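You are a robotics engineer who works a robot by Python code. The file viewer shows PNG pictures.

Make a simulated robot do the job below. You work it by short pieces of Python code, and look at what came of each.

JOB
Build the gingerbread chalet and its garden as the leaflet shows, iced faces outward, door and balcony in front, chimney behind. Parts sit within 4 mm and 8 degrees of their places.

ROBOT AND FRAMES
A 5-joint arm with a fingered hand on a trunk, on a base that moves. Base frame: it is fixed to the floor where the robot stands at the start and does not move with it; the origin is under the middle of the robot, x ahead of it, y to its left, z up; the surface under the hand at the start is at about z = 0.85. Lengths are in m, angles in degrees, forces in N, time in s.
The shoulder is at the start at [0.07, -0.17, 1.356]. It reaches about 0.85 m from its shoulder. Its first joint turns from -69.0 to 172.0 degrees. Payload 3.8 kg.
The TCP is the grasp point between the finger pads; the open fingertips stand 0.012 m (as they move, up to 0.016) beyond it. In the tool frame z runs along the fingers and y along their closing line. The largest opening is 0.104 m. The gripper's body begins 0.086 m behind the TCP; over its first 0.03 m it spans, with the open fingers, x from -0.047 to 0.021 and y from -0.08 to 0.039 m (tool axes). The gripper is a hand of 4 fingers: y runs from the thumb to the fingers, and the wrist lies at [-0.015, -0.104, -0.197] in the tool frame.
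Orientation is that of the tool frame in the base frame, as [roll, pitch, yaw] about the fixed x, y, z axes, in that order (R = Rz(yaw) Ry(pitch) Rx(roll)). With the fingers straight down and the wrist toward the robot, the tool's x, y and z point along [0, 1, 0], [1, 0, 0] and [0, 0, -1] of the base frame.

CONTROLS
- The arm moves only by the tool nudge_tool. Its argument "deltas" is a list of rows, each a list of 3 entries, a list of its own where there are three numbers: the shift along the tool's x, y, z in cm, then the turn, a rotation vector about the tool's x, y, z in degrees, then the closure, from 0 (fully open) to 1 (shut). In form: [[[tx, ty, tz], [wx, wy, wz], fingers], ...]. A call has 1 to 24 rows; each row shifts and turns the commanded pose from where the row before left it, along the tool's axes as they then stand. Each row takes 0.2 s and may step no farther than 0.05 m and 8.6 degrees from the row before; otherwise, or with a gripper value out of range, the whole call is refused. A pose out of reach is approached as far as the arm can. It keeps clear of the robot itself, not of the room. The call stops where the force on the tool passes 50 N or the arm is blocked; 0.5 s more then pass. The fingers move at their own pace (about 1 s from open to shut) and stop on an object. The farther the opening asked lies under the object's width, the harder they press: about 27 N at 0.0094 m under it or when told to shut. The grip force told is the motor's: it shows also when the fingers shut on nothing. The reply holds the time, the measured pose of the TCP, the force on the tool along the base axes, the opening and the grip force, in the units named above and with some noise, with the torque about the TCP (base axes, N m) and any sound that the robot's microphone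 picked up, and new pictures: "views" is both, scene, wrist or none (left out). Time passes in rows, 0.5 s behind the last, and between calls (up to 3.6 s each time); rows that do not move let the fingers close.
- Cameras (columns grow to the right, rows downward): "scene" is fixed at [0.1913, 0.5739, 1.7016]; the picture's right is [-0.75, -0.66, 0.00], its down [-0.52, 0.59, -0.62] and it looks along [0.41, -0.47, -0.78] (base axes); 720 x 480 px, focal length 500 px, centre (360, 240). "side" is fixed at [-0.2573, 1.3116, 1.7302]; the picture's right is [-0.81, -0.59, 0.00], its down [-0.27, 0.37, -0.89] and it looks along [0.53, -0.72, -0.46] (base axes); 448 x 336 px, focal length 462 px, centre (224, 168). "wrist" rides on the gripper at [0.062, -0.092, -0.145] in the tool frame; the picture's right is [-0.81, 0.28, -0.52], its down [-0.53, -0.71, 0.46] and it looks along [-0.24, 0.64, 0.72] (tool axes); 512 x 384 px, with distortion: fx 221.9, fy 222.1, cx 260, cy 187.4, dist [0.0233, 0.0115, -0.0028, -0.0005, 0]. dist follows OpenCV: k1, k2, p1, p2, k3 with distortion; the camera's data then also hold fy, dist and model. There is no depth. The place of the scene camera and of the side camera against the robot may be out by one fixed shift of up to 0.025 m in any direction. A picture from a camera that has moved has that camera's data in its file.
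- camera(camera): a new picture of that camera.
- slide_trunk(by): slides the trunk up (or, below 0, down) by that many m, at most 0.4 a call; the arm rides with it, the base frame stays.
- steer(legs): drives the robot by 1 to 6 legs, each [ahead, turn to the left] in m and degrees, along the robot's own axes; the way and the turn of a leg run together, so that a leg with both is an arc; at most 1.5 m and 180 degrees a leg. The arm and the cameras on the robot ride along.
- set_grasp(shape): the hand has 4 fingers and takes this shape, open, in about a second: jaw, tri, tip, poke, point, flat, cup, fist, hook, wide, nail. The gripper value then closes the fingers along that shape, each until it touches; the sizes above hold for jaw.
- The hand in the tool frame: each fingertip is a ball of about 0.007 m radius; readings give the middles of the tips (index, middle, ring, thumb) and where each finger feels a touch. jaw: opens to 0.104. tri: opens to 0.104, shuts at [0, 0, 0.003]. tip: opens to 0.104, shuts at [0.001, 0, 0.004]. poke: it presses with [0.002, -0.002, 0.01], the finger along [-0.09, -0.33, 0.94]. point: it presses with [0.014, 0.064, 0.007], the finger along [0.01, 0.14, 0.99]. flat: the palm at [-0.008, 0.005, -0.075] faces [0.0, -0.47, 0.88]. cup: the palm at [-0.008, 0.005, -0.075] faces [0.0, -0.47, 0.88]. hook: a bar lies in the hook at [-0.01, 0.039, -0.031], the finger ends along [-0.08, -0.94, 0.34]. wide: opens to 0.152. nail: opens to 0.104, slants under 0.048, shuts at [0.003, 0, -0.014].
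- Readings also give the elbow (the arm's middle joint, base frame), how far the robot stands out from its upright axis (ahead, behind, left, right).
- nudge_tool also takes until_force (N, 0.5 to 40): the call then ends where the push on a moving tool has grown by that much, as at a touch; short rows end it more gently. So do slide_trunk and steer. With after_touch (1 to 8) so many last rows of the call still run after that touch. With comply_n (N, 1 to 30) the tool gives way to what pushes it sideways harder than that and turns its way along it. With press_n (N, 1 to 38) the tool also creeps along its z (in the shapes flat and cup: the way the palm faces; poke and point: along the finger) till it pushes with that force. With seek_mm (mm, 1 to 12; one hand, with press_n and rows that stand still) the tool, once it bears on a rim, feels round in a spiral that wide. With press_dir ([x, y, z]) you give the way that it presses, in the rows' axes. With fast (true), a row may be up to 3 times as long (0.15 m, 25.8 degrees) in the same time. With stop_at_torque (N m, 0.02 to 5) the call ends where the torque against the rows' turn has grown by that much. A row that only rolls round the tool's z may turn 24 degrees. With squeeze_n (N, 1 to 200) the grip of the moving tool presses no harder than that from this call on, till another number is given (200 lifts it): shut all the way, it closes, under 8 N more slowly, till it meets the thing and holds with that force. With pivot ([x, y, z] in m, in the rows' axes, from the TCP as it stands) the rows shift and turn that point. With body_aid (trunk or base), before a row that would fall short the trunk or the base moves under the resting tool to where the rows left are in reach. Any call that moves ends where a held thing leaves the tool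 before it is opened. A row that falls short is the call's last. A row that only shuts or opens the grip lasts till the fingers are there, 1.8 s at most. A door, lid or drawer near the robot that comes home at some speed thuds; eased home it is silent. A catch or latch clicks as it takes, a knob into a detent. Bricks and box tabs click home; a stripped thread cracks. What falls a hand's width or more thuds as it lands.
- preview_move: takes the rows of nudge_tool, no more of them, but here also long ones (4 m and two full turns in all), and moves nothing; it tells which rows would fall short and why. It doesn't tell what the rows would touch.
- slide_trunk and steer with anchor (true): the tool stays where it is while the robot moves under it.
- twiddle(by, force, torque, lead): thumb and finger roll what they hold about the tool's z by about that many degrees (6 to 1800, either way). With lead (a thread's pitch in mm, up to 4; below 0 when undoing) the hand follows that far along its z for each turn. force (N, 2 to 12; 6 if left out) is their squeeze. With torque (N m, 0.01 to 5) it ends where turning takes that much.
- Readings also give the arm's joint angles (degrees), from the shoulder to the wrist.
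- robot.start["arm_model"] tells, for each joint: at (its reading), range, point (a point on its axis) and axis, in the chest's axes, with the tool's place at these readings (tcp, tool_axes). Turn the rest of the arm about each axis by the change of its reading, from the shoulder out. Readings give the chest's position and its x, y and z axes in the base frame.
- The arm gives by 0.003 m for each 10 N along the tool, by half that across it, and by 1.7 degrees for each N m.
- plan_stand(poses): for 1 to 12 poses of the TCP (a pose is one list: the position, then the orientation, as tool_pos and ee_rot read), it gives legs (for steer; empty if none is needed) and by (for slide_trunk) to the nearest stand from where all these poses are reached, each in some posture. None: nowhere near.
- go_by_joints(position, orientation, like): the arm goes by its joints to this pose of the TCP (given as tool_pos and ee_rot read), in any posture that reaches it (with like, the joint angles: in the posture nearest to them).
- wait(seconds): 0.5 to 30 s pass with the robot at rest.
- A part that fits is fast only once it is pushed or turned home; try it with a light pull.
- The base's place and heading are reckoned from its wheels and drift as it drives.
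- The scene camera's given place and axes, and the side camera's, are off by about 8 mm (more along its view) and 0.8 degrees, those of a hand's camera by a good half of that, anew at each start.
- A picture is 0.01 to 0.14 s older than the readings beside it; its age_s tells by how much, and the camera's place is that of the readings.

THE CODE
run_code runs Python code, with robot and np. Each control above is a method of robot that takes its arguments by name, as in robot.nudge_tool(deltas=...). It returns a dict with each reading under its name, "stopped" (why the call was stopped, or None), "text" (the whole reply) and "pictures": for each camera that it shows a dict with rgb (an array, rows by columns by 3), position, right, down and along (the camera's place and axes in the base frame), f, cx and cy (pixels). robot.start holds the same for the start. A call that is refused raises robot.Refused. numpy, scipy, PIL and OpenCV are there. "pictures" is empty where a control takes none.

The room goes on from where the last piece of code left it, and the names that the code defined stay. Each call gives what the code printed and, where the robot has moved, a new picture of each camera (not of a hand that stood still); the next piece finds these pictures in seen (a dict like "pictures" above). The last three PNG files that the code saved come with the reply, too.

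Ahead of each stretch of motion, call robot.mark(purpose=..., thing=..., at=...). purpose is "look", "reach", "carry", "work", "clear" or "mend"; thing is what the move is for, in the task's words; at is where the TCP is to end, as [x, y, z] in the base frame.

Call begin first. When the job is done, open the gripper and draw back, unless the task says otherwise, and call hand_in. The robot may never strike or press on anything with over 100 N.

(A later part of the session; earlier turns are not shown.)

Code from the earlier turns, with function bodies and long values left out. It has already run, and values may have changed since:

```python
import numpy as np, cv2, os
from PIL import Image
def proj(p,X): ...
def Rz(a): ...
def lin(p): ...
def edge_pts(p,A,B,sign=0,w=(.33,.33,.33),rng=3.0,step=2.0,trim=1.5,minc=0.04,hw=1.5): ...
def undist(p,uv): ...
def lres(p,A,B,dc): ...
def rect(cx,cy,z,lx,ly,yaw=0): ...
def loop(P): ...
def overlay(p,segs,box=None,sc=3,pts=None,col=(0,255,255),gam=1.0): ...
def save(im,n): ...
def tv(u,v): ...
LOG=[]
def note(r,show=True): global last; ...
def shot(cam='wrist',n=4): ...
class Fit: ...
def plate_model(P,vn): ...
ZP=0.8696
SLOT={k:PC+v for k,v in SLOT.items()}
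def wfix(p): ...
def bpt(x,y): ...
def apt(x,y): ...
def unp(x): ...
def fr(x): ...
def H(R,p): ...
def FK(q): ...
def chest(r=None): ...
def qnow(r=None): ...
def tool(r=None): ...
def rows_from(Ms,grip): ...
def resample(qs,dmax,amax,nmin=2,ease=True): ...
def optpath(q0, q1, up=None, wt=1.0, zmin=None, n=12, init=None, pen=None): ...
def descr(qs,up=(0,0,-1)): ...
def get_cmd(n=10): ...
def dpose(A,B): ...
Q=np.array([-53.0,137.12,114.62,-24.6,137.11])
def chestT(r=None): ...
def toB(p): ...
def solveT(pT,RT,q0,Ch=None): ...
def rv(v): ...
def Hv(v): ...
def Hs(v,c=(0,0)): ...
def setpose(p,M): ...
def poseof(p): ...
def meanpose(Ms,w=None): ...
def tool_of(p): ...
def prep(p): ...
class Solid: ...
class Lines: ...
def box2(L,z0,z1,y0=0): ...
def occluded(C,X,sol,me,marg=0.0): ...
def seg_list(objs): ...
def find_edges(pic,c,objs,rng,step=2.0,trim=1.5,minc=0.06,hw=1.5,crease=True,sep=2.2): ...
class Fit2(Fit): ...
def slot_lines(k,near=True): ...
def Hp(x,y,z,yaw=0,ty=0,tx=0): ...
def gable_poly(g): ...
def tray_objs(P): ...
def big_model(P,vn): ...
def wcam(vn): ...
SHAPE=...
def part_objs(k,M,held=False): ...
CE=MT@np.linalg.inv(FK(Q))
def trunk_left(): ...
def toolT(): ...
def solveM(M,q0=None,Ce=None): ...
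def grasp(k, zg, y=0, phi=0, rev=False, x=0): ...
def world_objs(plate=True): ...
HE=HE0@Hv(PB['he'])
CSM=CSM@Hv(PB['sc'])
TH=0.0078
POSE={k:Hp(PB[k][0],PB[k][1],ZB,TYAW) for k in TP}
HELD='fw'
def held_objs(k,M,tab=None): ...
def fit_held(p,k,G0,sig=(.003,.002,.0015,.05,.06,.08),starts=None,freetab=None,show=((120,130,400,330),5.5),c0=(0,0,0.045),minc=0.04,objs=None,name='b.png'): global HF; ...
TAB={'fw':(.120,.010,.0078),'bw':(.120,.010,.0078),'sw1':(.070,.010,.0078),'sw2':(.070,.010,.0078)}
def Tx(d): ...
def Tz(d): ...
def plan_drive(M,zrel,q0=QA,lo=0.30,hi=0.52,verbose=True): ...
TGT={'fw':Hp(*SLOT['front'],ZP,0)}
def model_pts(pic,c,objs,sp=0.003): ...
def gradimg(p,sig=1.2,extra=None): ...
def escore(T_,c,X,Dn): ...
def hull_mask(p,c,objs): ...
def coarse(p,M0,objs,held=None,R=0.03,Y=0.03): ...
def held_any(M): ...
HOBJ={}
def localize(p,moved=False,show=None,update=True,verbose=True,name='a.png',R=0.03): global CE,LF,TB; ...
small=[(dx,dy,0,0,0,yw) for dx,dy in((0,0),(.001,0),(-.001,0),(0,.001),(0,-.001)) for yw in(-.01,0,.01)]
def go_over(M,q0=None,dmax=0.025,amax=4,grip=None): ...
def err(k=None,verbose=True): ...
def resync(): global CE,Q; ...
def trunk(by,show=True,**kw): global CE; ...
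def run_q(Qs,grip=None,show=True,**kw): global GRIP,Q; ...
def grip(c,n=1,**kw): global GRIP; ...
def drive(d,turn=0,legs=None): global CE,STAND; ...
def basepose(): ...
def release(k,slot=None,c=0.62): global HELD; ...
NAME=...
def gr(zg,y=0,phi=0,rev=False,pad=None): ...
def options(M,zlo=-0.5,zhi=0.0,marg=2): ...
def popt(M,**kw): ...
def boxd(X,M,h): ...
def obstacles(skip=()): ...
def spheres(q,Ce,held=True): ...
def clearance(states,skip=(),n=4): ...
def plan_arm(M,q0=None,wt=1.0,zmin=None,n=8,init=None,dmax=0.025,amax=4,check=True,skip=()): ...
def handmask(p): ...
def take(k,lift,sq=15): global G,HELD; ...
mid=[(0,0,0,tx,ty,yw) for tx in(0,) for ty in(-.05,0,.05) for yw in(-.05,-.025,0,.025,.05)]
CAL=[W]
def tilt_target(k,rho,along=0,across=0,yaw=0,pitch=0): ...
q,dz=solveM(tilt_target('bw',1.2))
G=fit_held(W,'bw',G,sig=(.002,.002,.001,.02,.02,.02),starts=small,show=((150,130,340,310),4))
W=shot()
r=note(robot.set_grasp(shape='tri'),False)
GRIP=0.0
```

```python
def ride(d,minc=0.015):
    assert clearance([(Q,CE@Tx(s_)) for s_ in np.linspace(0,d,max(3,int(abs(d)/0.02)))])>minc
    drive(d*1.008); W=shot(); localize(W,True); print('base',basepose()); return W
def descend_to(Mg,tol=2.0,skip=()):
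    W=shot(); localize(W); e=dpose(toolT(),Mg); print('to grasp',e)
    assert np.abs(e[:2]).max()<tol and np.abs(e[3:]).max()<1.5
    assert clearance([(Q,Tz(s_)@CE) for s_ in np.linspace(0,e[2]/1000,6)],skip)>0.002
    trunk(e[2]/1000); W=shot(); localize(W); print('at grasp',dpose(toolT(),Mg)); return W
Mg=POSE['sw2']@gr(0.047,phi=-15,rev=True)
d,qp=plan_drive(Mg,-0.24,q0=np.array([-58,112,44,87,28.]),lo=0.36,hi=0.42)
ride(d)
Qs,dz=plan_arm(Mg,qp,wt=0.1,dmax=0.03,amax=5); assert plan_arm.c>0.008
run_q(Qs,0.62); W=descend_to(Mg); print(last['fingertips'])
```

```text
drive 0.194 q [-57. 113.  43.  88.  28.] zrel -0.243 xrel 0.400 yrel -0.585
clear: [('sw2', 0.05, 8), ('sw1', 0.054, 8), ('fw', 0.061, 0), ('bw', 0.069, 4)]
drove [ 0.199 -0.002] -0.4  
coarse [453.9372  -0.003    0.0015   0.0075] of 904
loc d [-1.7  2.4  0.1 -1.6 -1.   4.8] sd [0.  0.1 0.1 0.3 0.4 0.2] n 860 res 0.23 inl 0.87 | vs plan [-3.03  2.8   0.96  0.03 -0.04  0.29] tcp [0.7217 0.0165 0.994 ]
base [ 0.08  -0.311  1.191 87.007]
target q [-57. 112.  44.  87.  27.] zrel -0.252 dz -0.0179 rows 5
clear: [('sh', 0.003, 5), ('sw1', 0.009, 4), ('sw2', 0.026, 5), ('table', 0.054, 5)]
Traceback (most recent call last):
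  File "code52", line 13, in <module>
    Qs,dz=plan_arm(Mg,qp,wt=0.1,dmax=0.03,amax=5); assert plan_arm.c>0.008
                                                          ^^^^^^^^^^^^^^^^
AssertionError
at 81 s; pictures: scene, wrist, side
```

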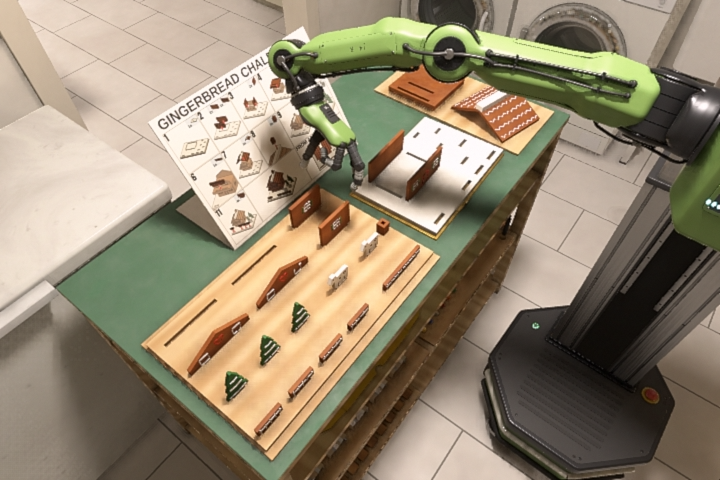

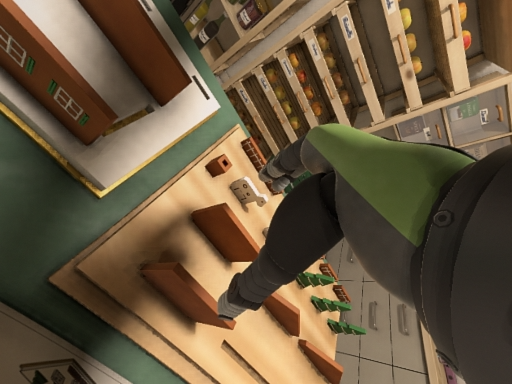

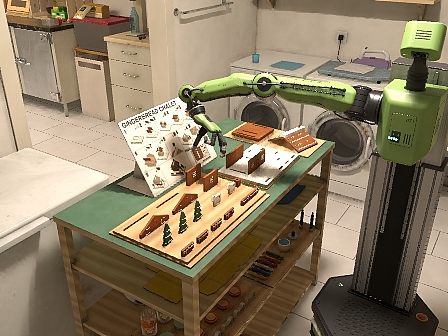

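```python
def run_q(Qs,grip=None,show=True,**kw):
    global Q,GRIP
    Qs=np.array(Qs); g=GRIP if grip is None else grip
    rows=rows_from([FK(q) for q in Qs],g); assert len(rows)<=24
    pv=robot.preview_move(deltas=rows)
    if 'every row is in reach' not in pv['text']: raise RuntimeError(pv['text'])
    r=note(robot.nudge_tool(deltas=rows,**kw),False); GRIP=g
    if r['stopped']: Q=qnow(); raise RuntimeError('STOPPED '+r['text'])
    Q=Qs[-1].copy()
    if show: print('arm',len(rows),'rows; joints-cmd',(qnow()-Q).round(1),'F',r['ft_force'],'gap',r['finger_gap'],r.get('sound',''))
    resync(); return r
_tips=last['fingertips']; last=dict(last,fingertips=[[.0094,.028,.004],[-.009,.028,.004],_tips[2],[0,-.028,.003]])
Qs,dz=plan_arm(Mg,qp,wt=0.1,dmax=0.015,amax=3); assert plan_arm.c>0.008
run_q(Qs,0.62); W=descend_to(Mg); print(last['fingertips'])
```

```text
target q [-57. 112.  44.  87.  27.] zrel -0.252 dz -0.0179 rows 8
clear: [('sw2', 0.013, 6), ('sh', 0.03, 8), ('sw1', 0.035, 5), ('table', 0.053, 8)]
arm 8 rows; joints-cmd [ 0.1 -0.1  0.1 -0.   0. ] F [-0.2, 0.1, -0.5] gap 0.0368 
loc d [ 0.7  0.5  0.5 -3.4 -1.5 -0.1] sd [0.  0.  0.  0.3 0.4 0.1] n 767 res 0.21 inl 0.86 | vs plan [-0.42 -0.67  0.48  0.09  0.07 -0.04] tcp [0.6836 0.0535 0.9369]
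to grasp [  0.42   0.67 -18.43  -0.09  -0.07   0.04]
clear: [('sw2', 0.015, 1), ('sh', 0.023, 5), ('sw1', 0.03, 5), ('table', 0.036, 5)]
trunk -0.0184 F [-0.5, 0.7, 0.1] M [0.0, -0.01, -0.01] gap 0.0368 up left 0.317  
loc d [-0.   0.   0.2 -2.  -1.4  1.1] sd [0.  0.  0.  0.2 0.3 0.1] n 735 res 0.18 inl 0.89 | vs plan [-0.01 -0.26 -0.02  0.04 -0.04  0.05] tcp [0.6836 0.0532 0.9185]
at grasp [ 0.42  0.93  0.01 -0.13 -0.03 -0.01]
[[0.0088, 0.0255, 0.0038], [-0.0086, 0.0272, 0.0043], [-0.0246, -0.0065, -0.0561], [-0.0011, -0.0272, 0.0025]]
at 84 s; pictures: scene, wrist, side
```

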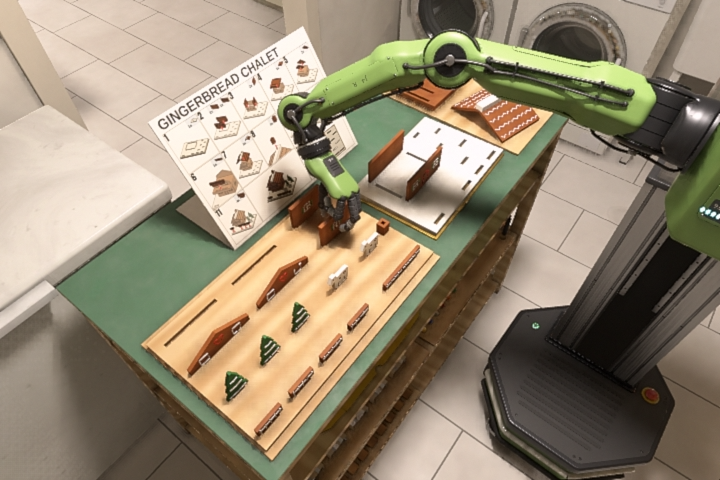

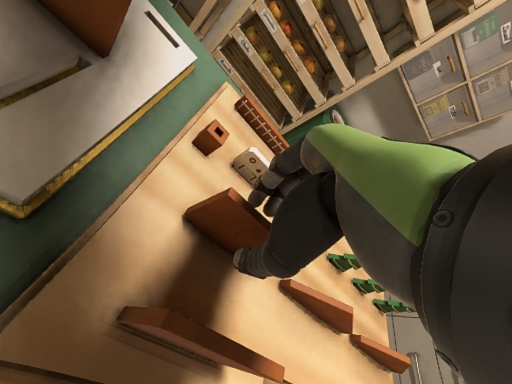

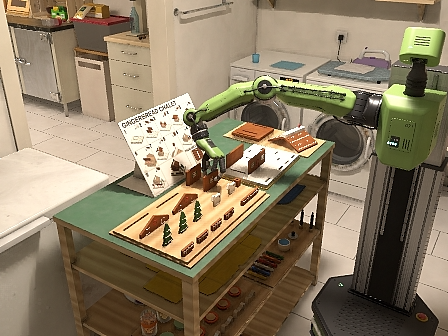

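```python
def held_objs(k,M,tab=None):
    tl,td,tt=tab if tab is not None else TAB[k]
    o=[Solid(poly,-TH/2,TH/2,M,name=k) for poly in SHAPE[k]]; n=o[0].n
    o[0].Ed=np.delete(o[0].Ed,[0,n],0); F_=np.delete(o[0].faces(),[0,n],0); o[0].faces=lambda F_=F_:F_
    t=Solid(box2(tl,-td,0),-tt/2,tt/2,M,name='tab'); t.Ed=np.delete(t.Ed,[2,6,10,11],0); F2=np.delete(t.faces(),[2,6,10,11],0); t.faces=lambda F2=F2:F2
    L=SHAPE[k][0][1][0]; L0=SHAPE[k][0][0][0]
    sh=[[(M@np.array([x,y,0,1]))[:3] for y in yy] for x in(-TH/2,TH/2) for yy in((L0,-tl/2),(tl/2,L))]
    return o+[t,Lines(sh)]
take('sw2',0.165); print(last['fingertips']); W=shot(); G=fit_held(W,'sw2',G,starts=mid,show=((165,165,325,305),5)); localize(W); print(G)
```

```text
grip 1.0 gap 0.0007 Fg 15.0 F [-0.04, 0.04, 0.12] M [-0.04, -0.01, 0.02] touch [[0.0087, 0.0019, 0.0044], [-0.0076, 0.0021, 0.0034], None, [-0.0005, -0.0059, 0.0027]]  
trunk 0.1650 F [0.9, -0.1, -0.5] M [-0.04, -0.03, 0.0] gap 0.0006 up left 0.152  
touch [[0.008, 0.0025, 0.0047], [-0.0078, 0.0016, 0.0033], None, [0.0004, -0.006, 0.0025]]
[[0.0076, 0.0058, 0.005], [-0.0084, 0.0069, 0.0032], [-0.0244, -0.005, -0.0644], [-0.0001, -0.0103, 0.0025]]
held d(mm,mrad) [ -0.4  -0.1  -0.1   9.3 -18.8  20.7] sd [0.2 0.1 0.3 1.2 1.9 1.6] n 250 res 0.15 inl 0.86 
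loc d [-0.  -0.7 -0.  -1.6 -1.5 -1.9] sd [0.1 0.1 0.1 0.4 0.6 0.2] n 715 res 0.27 inl 0.76 | vs plan [ 0.6   0.26 -0.38  0.06 -0.03 -0.09] tcp [0.6842 0.0535 1.0831]
[[-0.0249 -0.9675 -0.2518  0.0111]
 [-0.9996  0.0207  0.0194 -0.0021]
 [-0.0136  0.2522 -0.9676  0.0458]
 [ 0.      0.      0.      1.    ]]
at 89 s; pictures: scene, wrist, side, b.png
```

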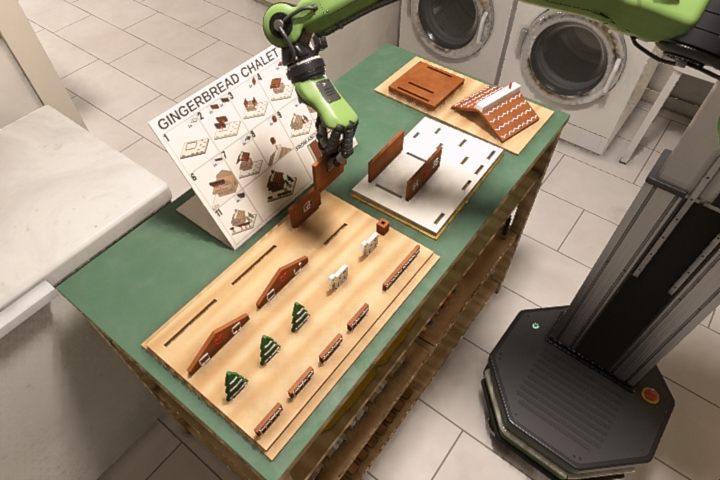

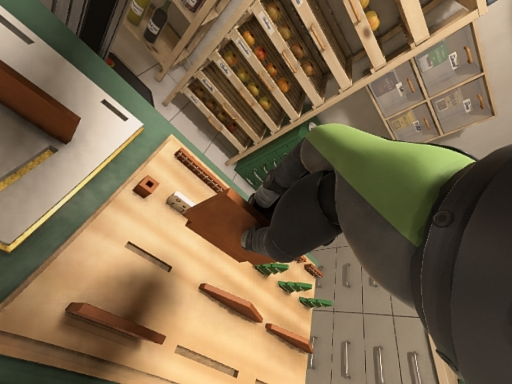

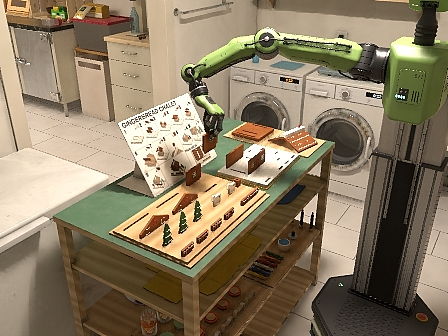

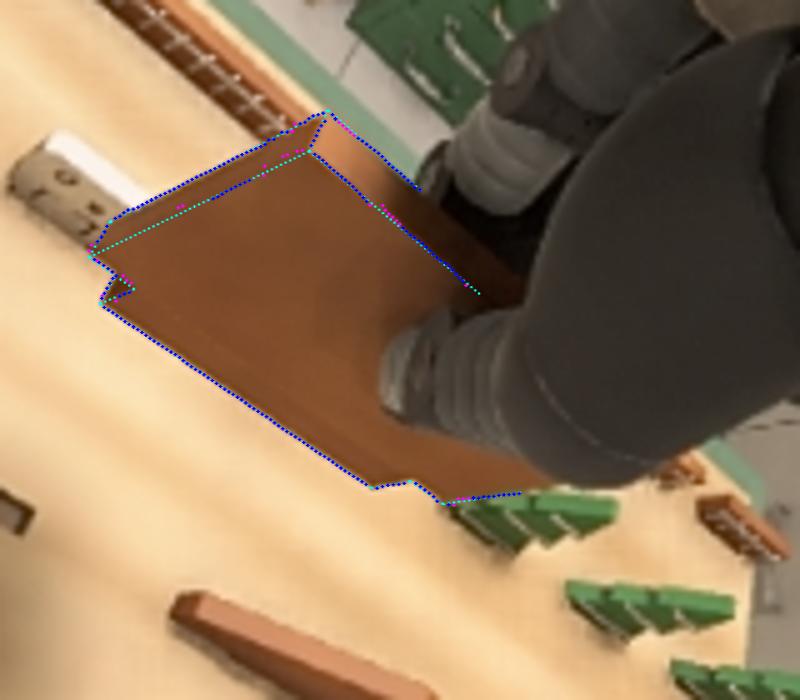

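```python
def refit(W,show=None,starts=None,sig=(.002,.002,.001,.02,.02,.02),**kw):
    global G
    G=fit_held(W,HELD,G,sig=sig,starts=small if starts is None else starts,show=show,**kw); return err()
Mp=TGT['sw2']@np.linalg.inv(G)
d,qp=plan_drive(Mp,-0.33,q0=np.array([-57,119,78,0,108.]),lo=0.45,hi=0.56)
W=ride(d); refit(W); Mp=TGT['sw2']@np.linalg.inv(G)
Qs,dz=plan_arm(Mp,qp,wt=1.0,dmax=0.03,amax=6); assert plan_arm.c>0.008
run_q(Qs); W=shot(); localize(W,show=(None,2)); refit(W)
```

```text
drive -0.289 q [-56. 119.  79.  -1. 109.] zrel -0.330 xrel 0.518 yrel -0.570
clear: [('bw', 0.098, 6), ('fw', 0.108, 13), ('sw1', 0.116, 0), ('g2', 0.118, 0)]
drove [-0.298 -0.001] -0.4  
coarse [480.1811  -0.003    0.006    0.0075] of 915
loc d [-3.6  5.8  0.   2.   0.7  6.4] sd [0.1 0.1 0.1 0.5 0.6 0.2] n 833 res 0.19 inl 0.85 | vs plan [-3.16  7.42 -0.06  0.21  0.16  0.3 ] tcp [ 0.6684 -0.2401  1.0835]
base [ 0.064 -0.605  1.335 86.944]
held d(mm,mrad) [ -0.9   0.8  -0.5 -20.1 -37.3 -15.1] sd [0.2 0.2 0.4 1.2 2.1 2.4] n 239 res 0.19 inl 0.86 
tab bottom vs slot mm (across,along,up) [124.53   9.24 154.46] rot deg [ 2.12 -2.7  88.43]
target q [-54. 118.  81.  -3. 107.] zrel -0.321 dz -0.0978 rows 17
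clear: [('bw', 0.029, 17), ('fw', 0.029, 17), ('table', 0.086, 17), ('sh', 0.087, 17)]
arm 17 rows; joints-cmd [ 0.1 -0.   0.  -0.1 -0.2] F [-0.1, -0.1, -0.9] gap 0.0007 
loc d [ 1.1  0.4 -0.  -1.4 -3.  -1.4] sd [0.1 0.1 0.1 0.3 0.6 0.2] n 753 res 0.20 inl 0.86 | vs plan [ 0.2   0.31 -0.3  -0.19 -0.33 -0.01] tcp [ 0.6611 -0.1138  1.0148]
held d(mm,mrad) [ 0.7 -0.4  0.4  0.4  6.3 14.1] sd [0.2 0.2 0.3 1.2 1.9 1.8] n 277 res 0.22 inl 0.85 
tab bottom vs slot mm (across,along,up) [ 0.19  0.18 86.01] rot deg [0.35 0.16 0.8 ]
at 95 s; pictures: scene, wrist, side, a.png
```

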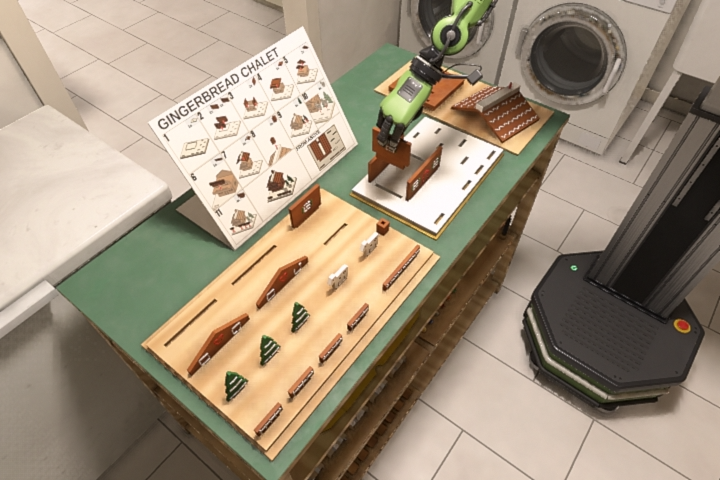

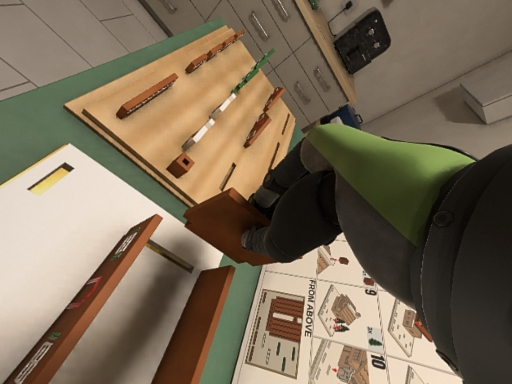

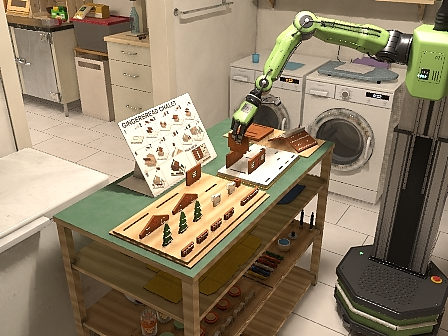

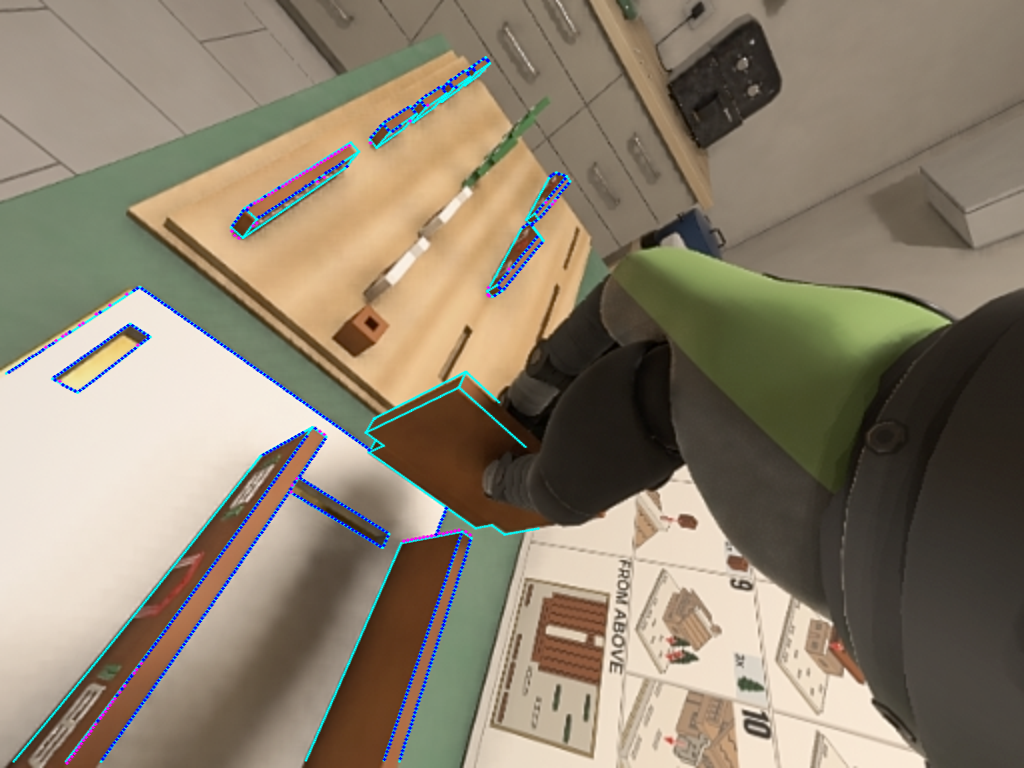

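```python
trunk(-0.086+0.007,until_force=3)
W=shot(); localize(W); refit(W,show=((165,165,325,305),5))
```

```text
trunk -0.0790 F [0.2, 0.2, -0.4] M [0.01, -0.01, -0.01] gap 0.0001 up left 0.231  
loc d [-0.6 -0.7  1.  -1.8 -3.6 -0.1] sd [0.  0.1 0.1 0.2 0.5 0.2] n 729 res 0.25 inl 0.78 | vs plan [ 0.06 -0.52  0.34 -0.05 -0.05  0.11] tcp [ 0.6612 -0.1143  0.9361]
held d(mm,mrad) [  1.3   1.3   2.5 -74.  -39.4  77.1] sd [0.3 0.3 0.5 2.4 2.9 3.6] n 118 res 0.39 inl 0.69 
tab bottom vs slot mm (across,along,up) [ 4.52 -2.48 10.02] rot deg [-3.82 -2.19  5.32]
at 100 s; pictures: scene, wrist, side, b.png
```

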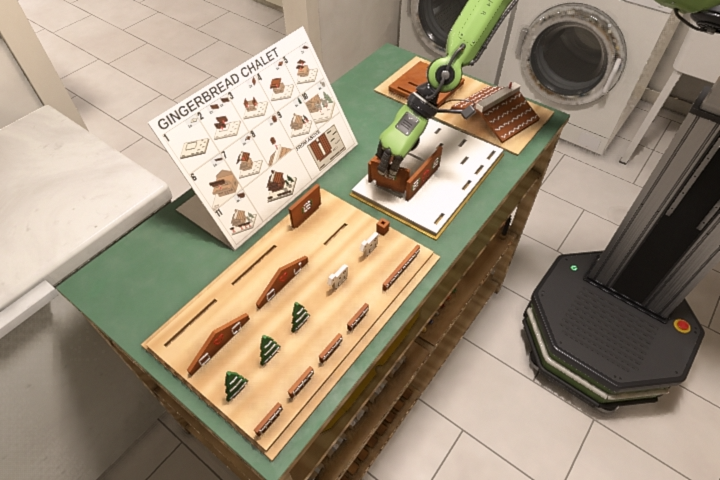

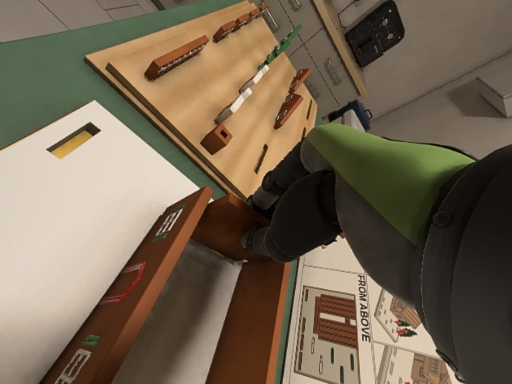

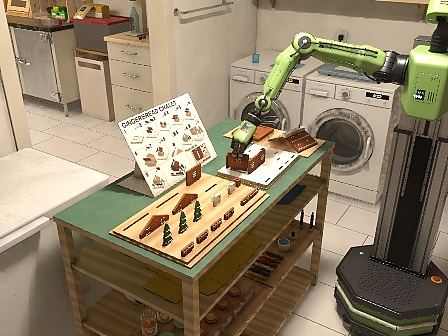

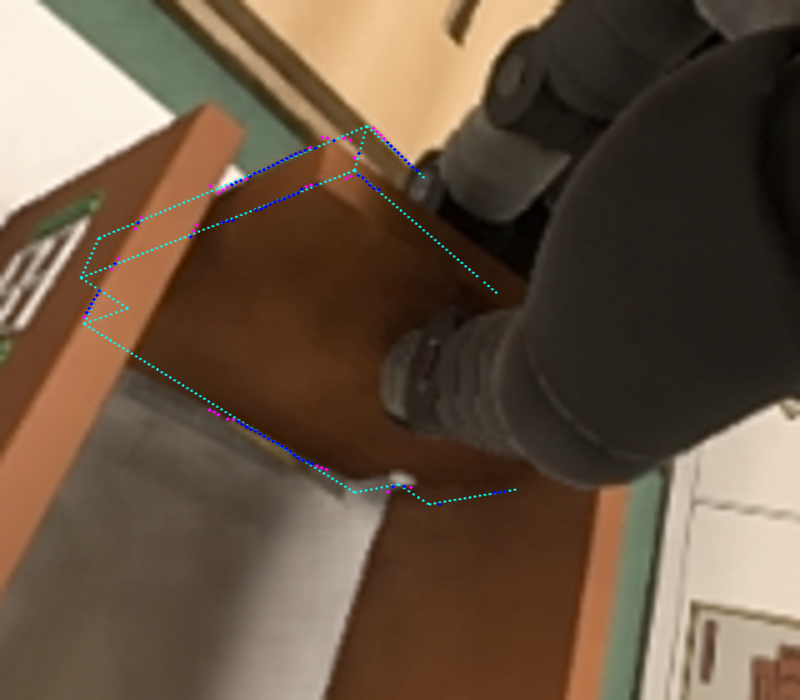

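```python
for r in LOG[-5:]: print(r['clock'],r['finger_gap'],r['grip_force'],r['fingertips'],r.get('touch'))
def with_occ(M,P,p=None):
    Mi=np.linalg.inv(toolT()); oc=[]
    for k in POSE:
        if k!=HELD and np.linalg.norm(POSE[k][:3,3]-toolT()[:3,3])<0.2:
            oc+=[s_ for s_ in (HOBJ[k](Mi@POSE[k]) if k in HOBJ else part_objs(k,Mi@POSE[k])) if isinstance(s_,Solid)]
    for s_ in oc: s_.use=False
    return held_any(M)+oc
Gprev=G@np.linalg.inv(H(np.eye(3),(0,0,0.045))@Hv(HF.P['g'])@H(np.eye(3),(0,0,-0.045)))
wide=[(dx,0,0,0,ty,yw) for dx in(0,.002) for ty in(-.05,0,.05,.1) for yw in(-.1,-.05,0,.05,.1)]
W8x=shot(n=10); W8x['MT']=W['MT']
G=fit_held(W8x,'sw2',Gprev,sig=(.003,.002,.001,.03,.08,.08),starts=wide,objs=with_occ,minc=0.02,show=None); err()
a=HF.show('W',(175,175,315,285),6,gam=0.55)
b=np.array(Image.fromarray((255*(W8x['rgb']/255.)**0.55).astype(np.uint8)).crop((175,175,315,285)).resize((840,660),Image.BICUBIC))
save(np.hstack([a,b]),'a.png')
```

```text
86.2 0.0007 15.0 [[0.0087, 0.0056, 0.0048], [-0.0084, 0.0069, 0.0032], [-0.0244, -0.0073, -0.0608], [-0.0001, -0.0103, 0.0025]] [[0.0087, 0.0019, 0.0044], [-0.0076, 0.0021, 0.0034], None, [-0.0005, -0.0059, 0.0027]]
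88.7 0.0006 15.0 [[0.0076, 0.0058, 0.005], [-0.0084, 0.0069, 0.0032], [-0.0244, -0.005, -0.0644], [-0.0001, -0.0103, 0.0025]] [[0.008, 0.0025, 0.0047], [-0.0078, 0.0016, 0.0033], None, [0.0004, -0.006, 0.0025]]
91.1 0.0006 15.1 [[0.0076, 0.0058, 0.005], [-0.0096, 0.0075, 0.0037], [-0.0254, -0.0049, -0.0662], [-0.0001, -0.0103, 0.0025]] [[0.0081, 0.0015, 0.0053], [-0.0101, 0.0017, 0.0044], None, [0.0, -0.0057, 0.0035]]
94.9 0.0007 15.1 [[0.0089, 0.0067, 0.0049], [-0.0096, 0.0075, 0.0037], [-0.0254, -0.0049, -0.0662], [-0.0001, -0.0103, 0.0025]] [[0.0074, 0.0012, 0.0051], [-0.0101, 0.0018, 0.0035], None, [-0.0012, -0.0063, 0.0031]]
100.3 0.0001 14.8 [[0.0085, 0.0041, 0.005], [-0.0083, 0.007, 0.005], [-0.0254, -0.0049, -0.0662], [-0.0001, -0.0103, 0.0025]] [[0.0082, 0.0005, 0.0041], [-0.009, 0.0027, 0.004], None, [0.0, -0.0057, 0.0029]]
held d(mm,mrad) [ -0.4   0.2  -0.9 -25.2 -56.3 146.3] sd [0.4 0.3 0.6 1.9 3.4 2.5] n 179 res 0.30 inl 0.74 
tab bottom vs slot mm (across,along,up) [ 3.72 -0.64  6.59] rot deg [-1.01 -3.15  9.28]
at 100 s; pictures: a.png
```

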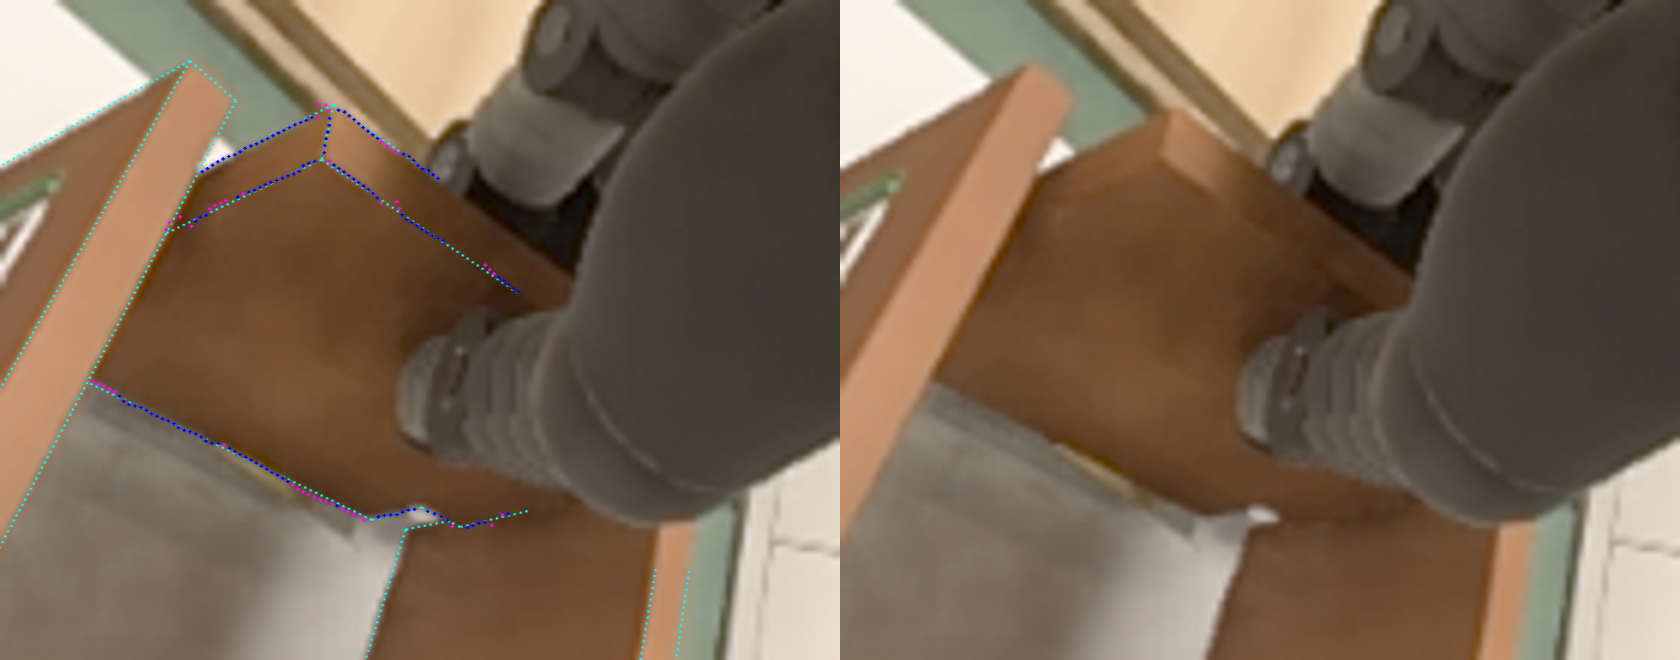

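```python
grip(1.0,squeeze_n=200); print(last['fingertips'])
wide=[(0,0,0,0,ty,yw) for ty in(-.05,0,.05) for yw in(-.15,-.1,-.05,0,.05)]
W=shot(n=6); localize(W); refit(W,starts=wide,sig=(.003,.002,.001,.03,.08,.08),objs=with_occ,minc=0.02)
for i in range(2):
    r=note(robot.wait(seconds=1.5),False); print(r['clock'],r['grip_force'],r['fingertips'])
    W=shot(n=6); localize(W,verbose=False); refit(W,starts=mid,sig=(.003,.002,.001,.03,.08,.08),objs=with_occ,minc=0.02,show=((175,175,315,285),5))
```

```text
grip 1.0 gap 0.0001 Fg 27.4 F [0.3, 0.18, -0.69] M [-0.02, 0.04, 0.02] touch [[0.0089, 0.0008, 0.0042], [-0.0102, 0.003, 0.0038], None, [-0.0001, -0.0055, 0.0029]]  
[[0.0081, 0.005, 0.0052], [-0.0101, 0.0065, 0.0041], [-0.0247, -0.0037, -0.0653], [-0.0003, -0.0098, 0.003]]
loc d [ 0.5  0.   0.8 -2.3  1.2  0.7] sd [0.  0.1 0.1 0.2 0.5 0.1] n 721 res 0.24 inl 0.78 | vs plan [ 0.57 -0.06 -0.27 -0.03  0.29  0.04] tcp [ 0.6617 -0.1144  0.9359]
held d(mm,mrad) [  0.3  -0.9  -0.6 -27.8 -63.2 -49.8] sd [0.4 0.4 0.6 2.9 3.4 3.5] n 164 res 0.28 inl 0.71 
tab bottom vs slot mm (across,along,up) [ 8.07 -2.31  6.12] rot deg [-2.51 -6.93  6.46]
102.4 27.4 [[0.0081, 0.0058, 0.0048], [-0.0108, 0.006, 0.0042], [-0.0247, -0.0037, -0.0653], [-0.0003, -0.0098, 0.003]]
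held d(mm,mrad) [  -0.4    1.1    1.5   53.7   89.  -114.7] sd [0.4 0.4 0.5 1.9 3.1 3.1] n 192 res 0.29 inl 0.69 
tab bottom vs slot mm (across,along,up) [2.32 1.62 7.01] rot deg [ 0.64 -1.8  -0.04]
103.9 26.6 [[0.0093, 0.0046, 0.0053], [-0.0116, 0.0075, 0.0044], [-0.0247, -0.0037, -0.0653], [-0.0003, -0.0098, 0.003]]
held d(mm,mrad) [  1.2   0.5   0.6  21.    5.2 -22. ] sd [0.5 0.3 0.5 2.8 3.3 3.1] n 195 res 0.37 inl 0.67 
tab bottom vs slot mm (across,along,up) [3.2  3.35 7.66] rot deg [ 1.87 -1.49 -1.27]
at 104 s; pictures: scene, wrist, side, b.png
```

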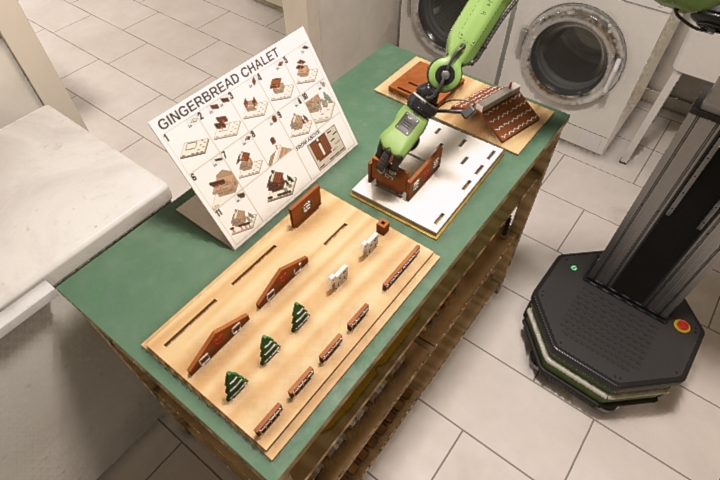

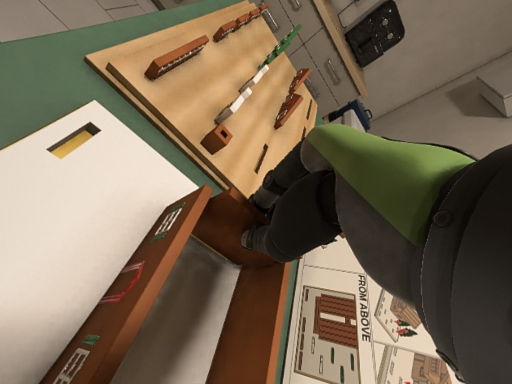

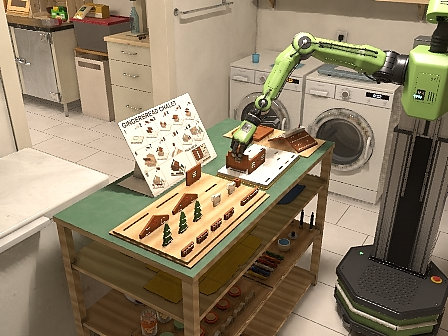

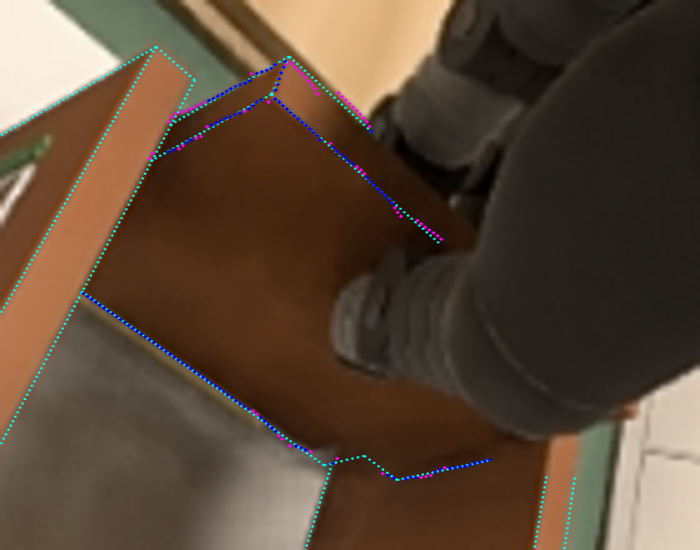

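```python
grip(1.0,squeeze_n=7); print(last['fingertips'])
wide=[(0,0,0,0,ty,yw) for ty in(-.05,0,.05) for yw in(-.1,-.05,0,.05,.1)]
ims=[]
for i in range(3):
    if i: r=note(robot.wait(seconds=1.0),False); print(r['clock'],r['grip_force'],r['fingertips'])
    W=shot(n=6); localize(W,verbose=False); refit(W,starts=wide,sig=(.003,.002,.001,.03,.08,.08),objs=with_occ,minc=0.02); ims.append(HF.show('W',(185,180,305,280),4.5,gam=0.55))
save(np.hstack(ims),'a.png')
```

```text
grip 1.0 gap 0.0001 Fg 9.4 F [0.08, 0.25, -0.45] M [-0.04, -0.01, 0.01] touch [[0.0087, 0.0014, 0.0038], [-0.009, 0.0015, 0.0039], None, [-0.0009, -0.0065, 0.0026]]  
[[0.0093, 0.0046, 0.0053], [-0.0093, 0.0071, 0.0039], [-0.0253, -0.0043, -0.0662], [0.0003, -0.011, 0.0032]]
held d(mm,mrad) [ -1.2  -0.6  -1.7 -42.5  -0.   55. ] sd [0.5 0.3 0.6 2.3 3.1 3.4] n 178 res 0.27 inl 0.79 
tab bottom vs slot mm (across,along,up) [2.04 0.45 5.88] rot deg [-0.6  -1.51  1.85]
105.6 7.3 [[0.0093, 0.0046, 0.0053], [-0.0093, 0.0071, 0.0039], [-0.0253, -0.0043, -0.0662], [0.0, -0.0118, 0.002]]
held d(mm,mrad) [ 0.3  0.1 -0.7 -0.1 -3.  47. ] sd [0.4 0.3 0.6 2.3 3.2 3.2] n 168 res 0.27 inl 0.74 
tab bottom vs slot mm (across,along,up) [2.49 0.54 5.18] rot deg [-0.63 -1.67  4.54]
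106.6 7.5 [[0.0093, 0.0046, 0.0053], [-0.0093, 0.0071, 0.0039], [-0.0253, -0.0043, -0.0662], [0.0, -0.0118, 0.002]]
held d(mm,mrad) [-0.5  0.3 -0.6 -0.8 -5.9  2.2] sd [0.4 0.4 0.5 2.2 3.1 3.2] n 171 res 0.28 inl 0.75 
tab bottom vs slot mm (across,along,up) [2.26 0.83 4.54] rot deg [-0.66 -2.01  4.67]
at 107 s; pictures: scene, wrist, side, a.png
```

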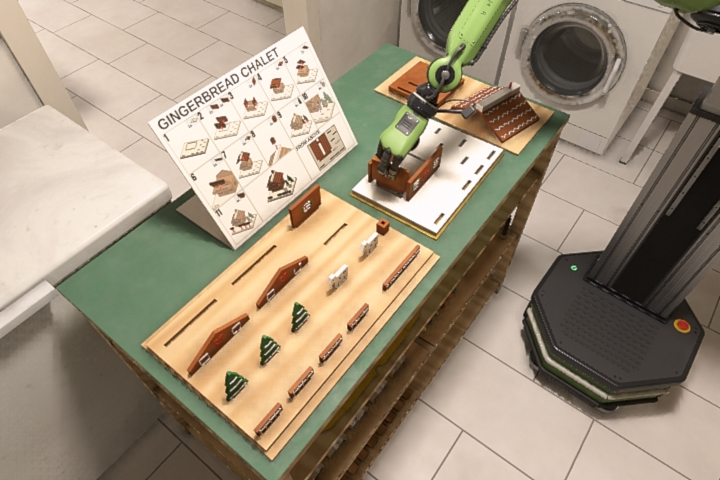

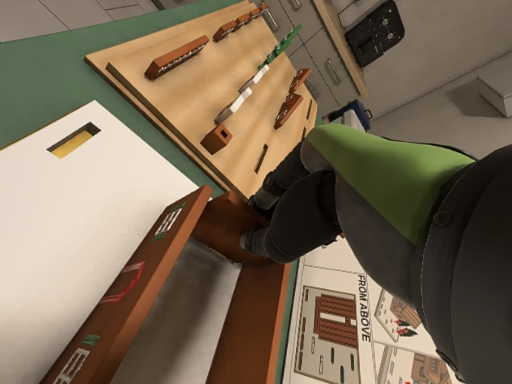

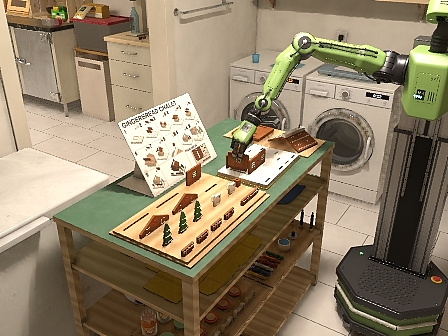

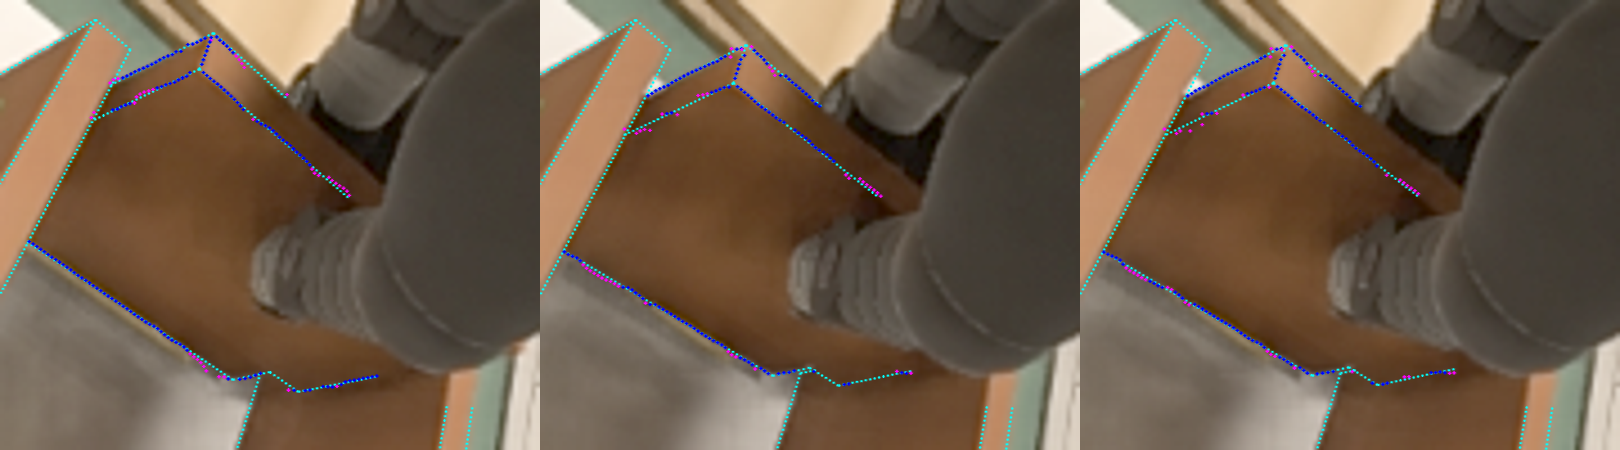

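```python
def fit2(W,S,G0,starts,sig=(.003,.002,.0008,.03,.08,.08),c0=(0,0,0.045),minc=0.02,show=True,wsc=0.35,wbox=(175,170,315,290)):
    global HF
    MT=W['MT']; Cc=H(np.eye(3),c0); Ci=np.linalg.inv(Cc); GM=lambda P:G0@Cc@Hv(P['g'])@Ci
    oc=[s_ for k in POSE if k!=HELD and np.linalg.norm(POSE[k][:3,3]-MT[:3,3])<0.2 for s_ in (HOBJ[k](POSE[k]) if k in HOBJ else part_objs(k,POSE[k])) if isinstance(s_,Solid)]
    for s_ in oc: s_.use=False
    mod=lambda P,vn:held_any(MT@GM(P))+oc; cw=setpose(W,MT@HE); best=None
    for st in starts:
        F_=Fit2({'g':(np.zeros(6),sig)},mod,{'W':(W,lambda P:cw,0.2)}); F_.P['g']=np.array(st,float)
        for g in (4,2.5,1.5,1.0): F_.run((g,),crease=g<2,step=1.5,minc=minc,sep=2.2 if g<3 else 0)
        sc=np.sum(np.exp(-(F_.vres(F_.P,'W')/.35)**2))
        if best is None or sc>best[0]: best=(sc,F_)
    HF=best[1]
    if S is not None:
        cs=setpose(S,CSM); prep(S); m=np.zeros(S['rgb'].shape[:2],np.uint8)
        for sp in spheres(Q,CE,False):
            u=proj(cs,sp[:3])[0]; cv2.circle(m,(int(u[0]),int(u[1])),int(sp[3]*500/np.linalg.norm(sp[:3]-cs['position']))+2,1,-1)
        S['_mask']=m>0; HF.views['S']=(S,lambda P:cs,wsc); HF.run((1.5,),step=1.0,minc=0.05,trim=1.2)
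    HF.run((1.0,),step=1.0,minc=minc,trim=1.2); out=[]
    for vn in HF.views: r=HF.vres(HF.P,vn); out.append('%s n%d res%.2f'%(vn,len(r),np.median(np.abs(r))*1.48 if len(r) else 0))
    print('held d',(HF.P['g']*1000).round(1),'sd',(HF.sd['g']*1000).round(1),out)
    if show:
        a=HF.show('W',wbox,600/(wbox[3]-wbox[1]),gam=0.6)
        if S is not None:
            u=proj(cs,(MT@GM(HF.P)@np.r_[c0,1])[:3])[0].astype(int); b=HF.show('S',(u[0]-40,u[1]-30,u[0]+40,u[1]+45),8,gam=0.8); a=np.hstack([a[:600],b[:a[:600].shape[0]]])
        save(a,'b.png')
    return GM(HF.P)
S=shot('scene',6)
st=[(0,0,0,0,ty,yw) for ty in(-.05,0) for yw in(.03,.06,.09)]
G=fit2(W,None,Gprev,st,show=False); err()
G=fit2(W,S,Gprev,st); err()
```

```text
held d [  0.3   0.   -0.8 -13.4 -34.3  74.4] sd [0.4 0.3 0.5 2.3 2.9 3.3] ['W n174 res0.30']
tab bottom vs slot mm (across,along,up) [ 3.23 -0.01  6.16] rot deg [-0.64 -1.89  5.2 ]
held d [  0.6  -0.2  -0.6 -16.1 -33.6  74.8] sd [0.2 0.1 0.2 2.1 2.5 2.3] ['W n171 res0.33', 'S n55 res0.47']
tab bottom vs slot mm (across,along,up) [ 3.49 -0.39  6.42] rot deg [-0.8  -1.85  5.23]
at 107 s; pictures: b.png
```

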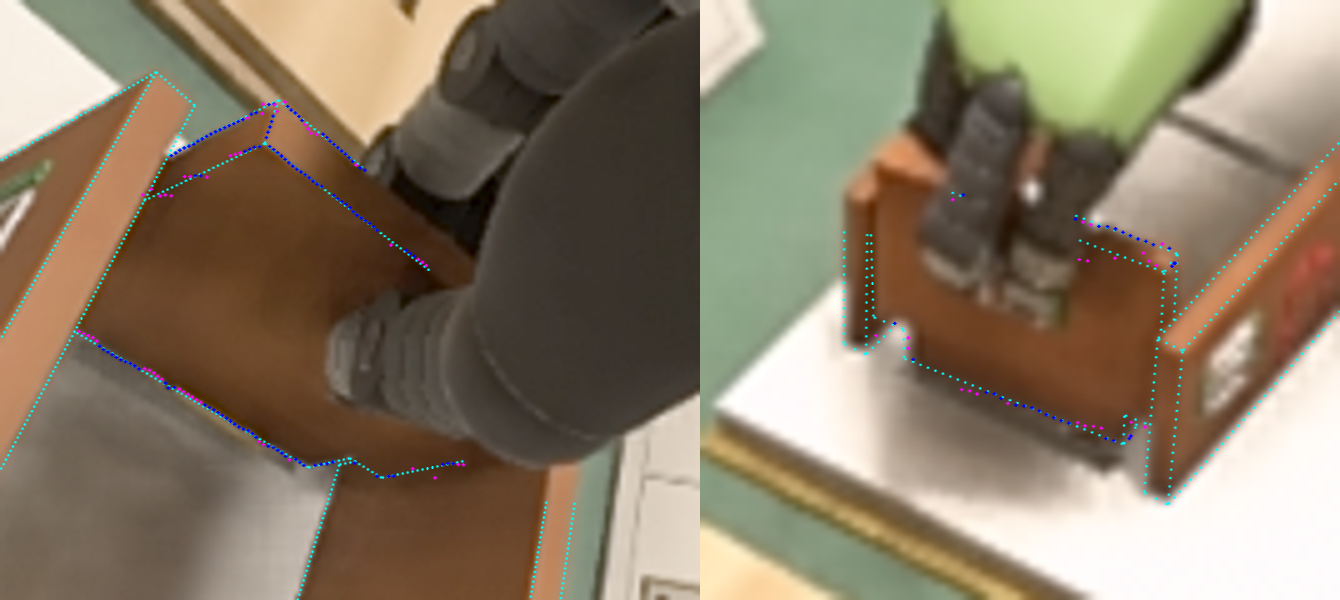

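```python
def correct(k=None,minh=0.003,maxh=0.02,rhos=(0,.5,-.5,1,-1,1.5,-1.5),pitches=(0,),go=True):
    k=k or HELD
    for rho in rhos:
      for pt in pitches:
        try: q,dz=solveM(tilt_target(k,rho,pitch=pt))
        except AssertionError: continue
        h=-dz-TAB[k][1]-abs(np.radians(rho))*TAB[k][0]/2
        if minh<h<maxh:
            print('correct rho',rho,'pitch',pt,'h %.4f'%h,q.round(1))
            if go: run_q(resample([Q,q],0.01,2.5))
            return True
        print('  rho',rho,'pitch',pt,'h %.4f'%h)
    return False
assert correct(pitches=(0,-.7,.7))
W=shot(n=6); localize(W); S=shot('scene',6); G=fit2(W,S,G,[np.zeros(6),(0,0,0,0,0,.03),(0,0,0,0,0,-.03)]); err()
```

```text
rho 0 pitch 0 h 0.0007
  rho 0 pitch -0.7 h -0.0020
correct rho 0 pitch 0.7 h 0.0033 [-54.4 117.8  83.7 -10.3 110.3]
arm 5 rows; joints-cmd [-0.2  0.1 -0.3  0.2  0.2] F [1.1, 0.6, 0.9] gap 0.0001 
loc d [-0.4  0.2  0.8 -1.7  2.4  2.3] sd [0.  0.1 0.1 0.3 0.5 0.2] n 715 res 0.31 inl 0.76 | vs plan [ 0.52  0.17  0.51 -0.03  0.07 -0.01] tcp [ 0.6621 -0.1134  0.9332]
held d [ -0.8   0.6   1.1 -18.7 -22.5   0.8] sd [0.1 0.1 0.2 2.  2.6 2.3] ['W n134 res0.36', 'S n62 res0.86']
tab bottom vs slot mm (across,along,up) [ 0.33 -0.02  4.97] rot deg [-1.14 -0.62  0.05]
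at 108 s; pictures: scene, wrist, side, b.png
```

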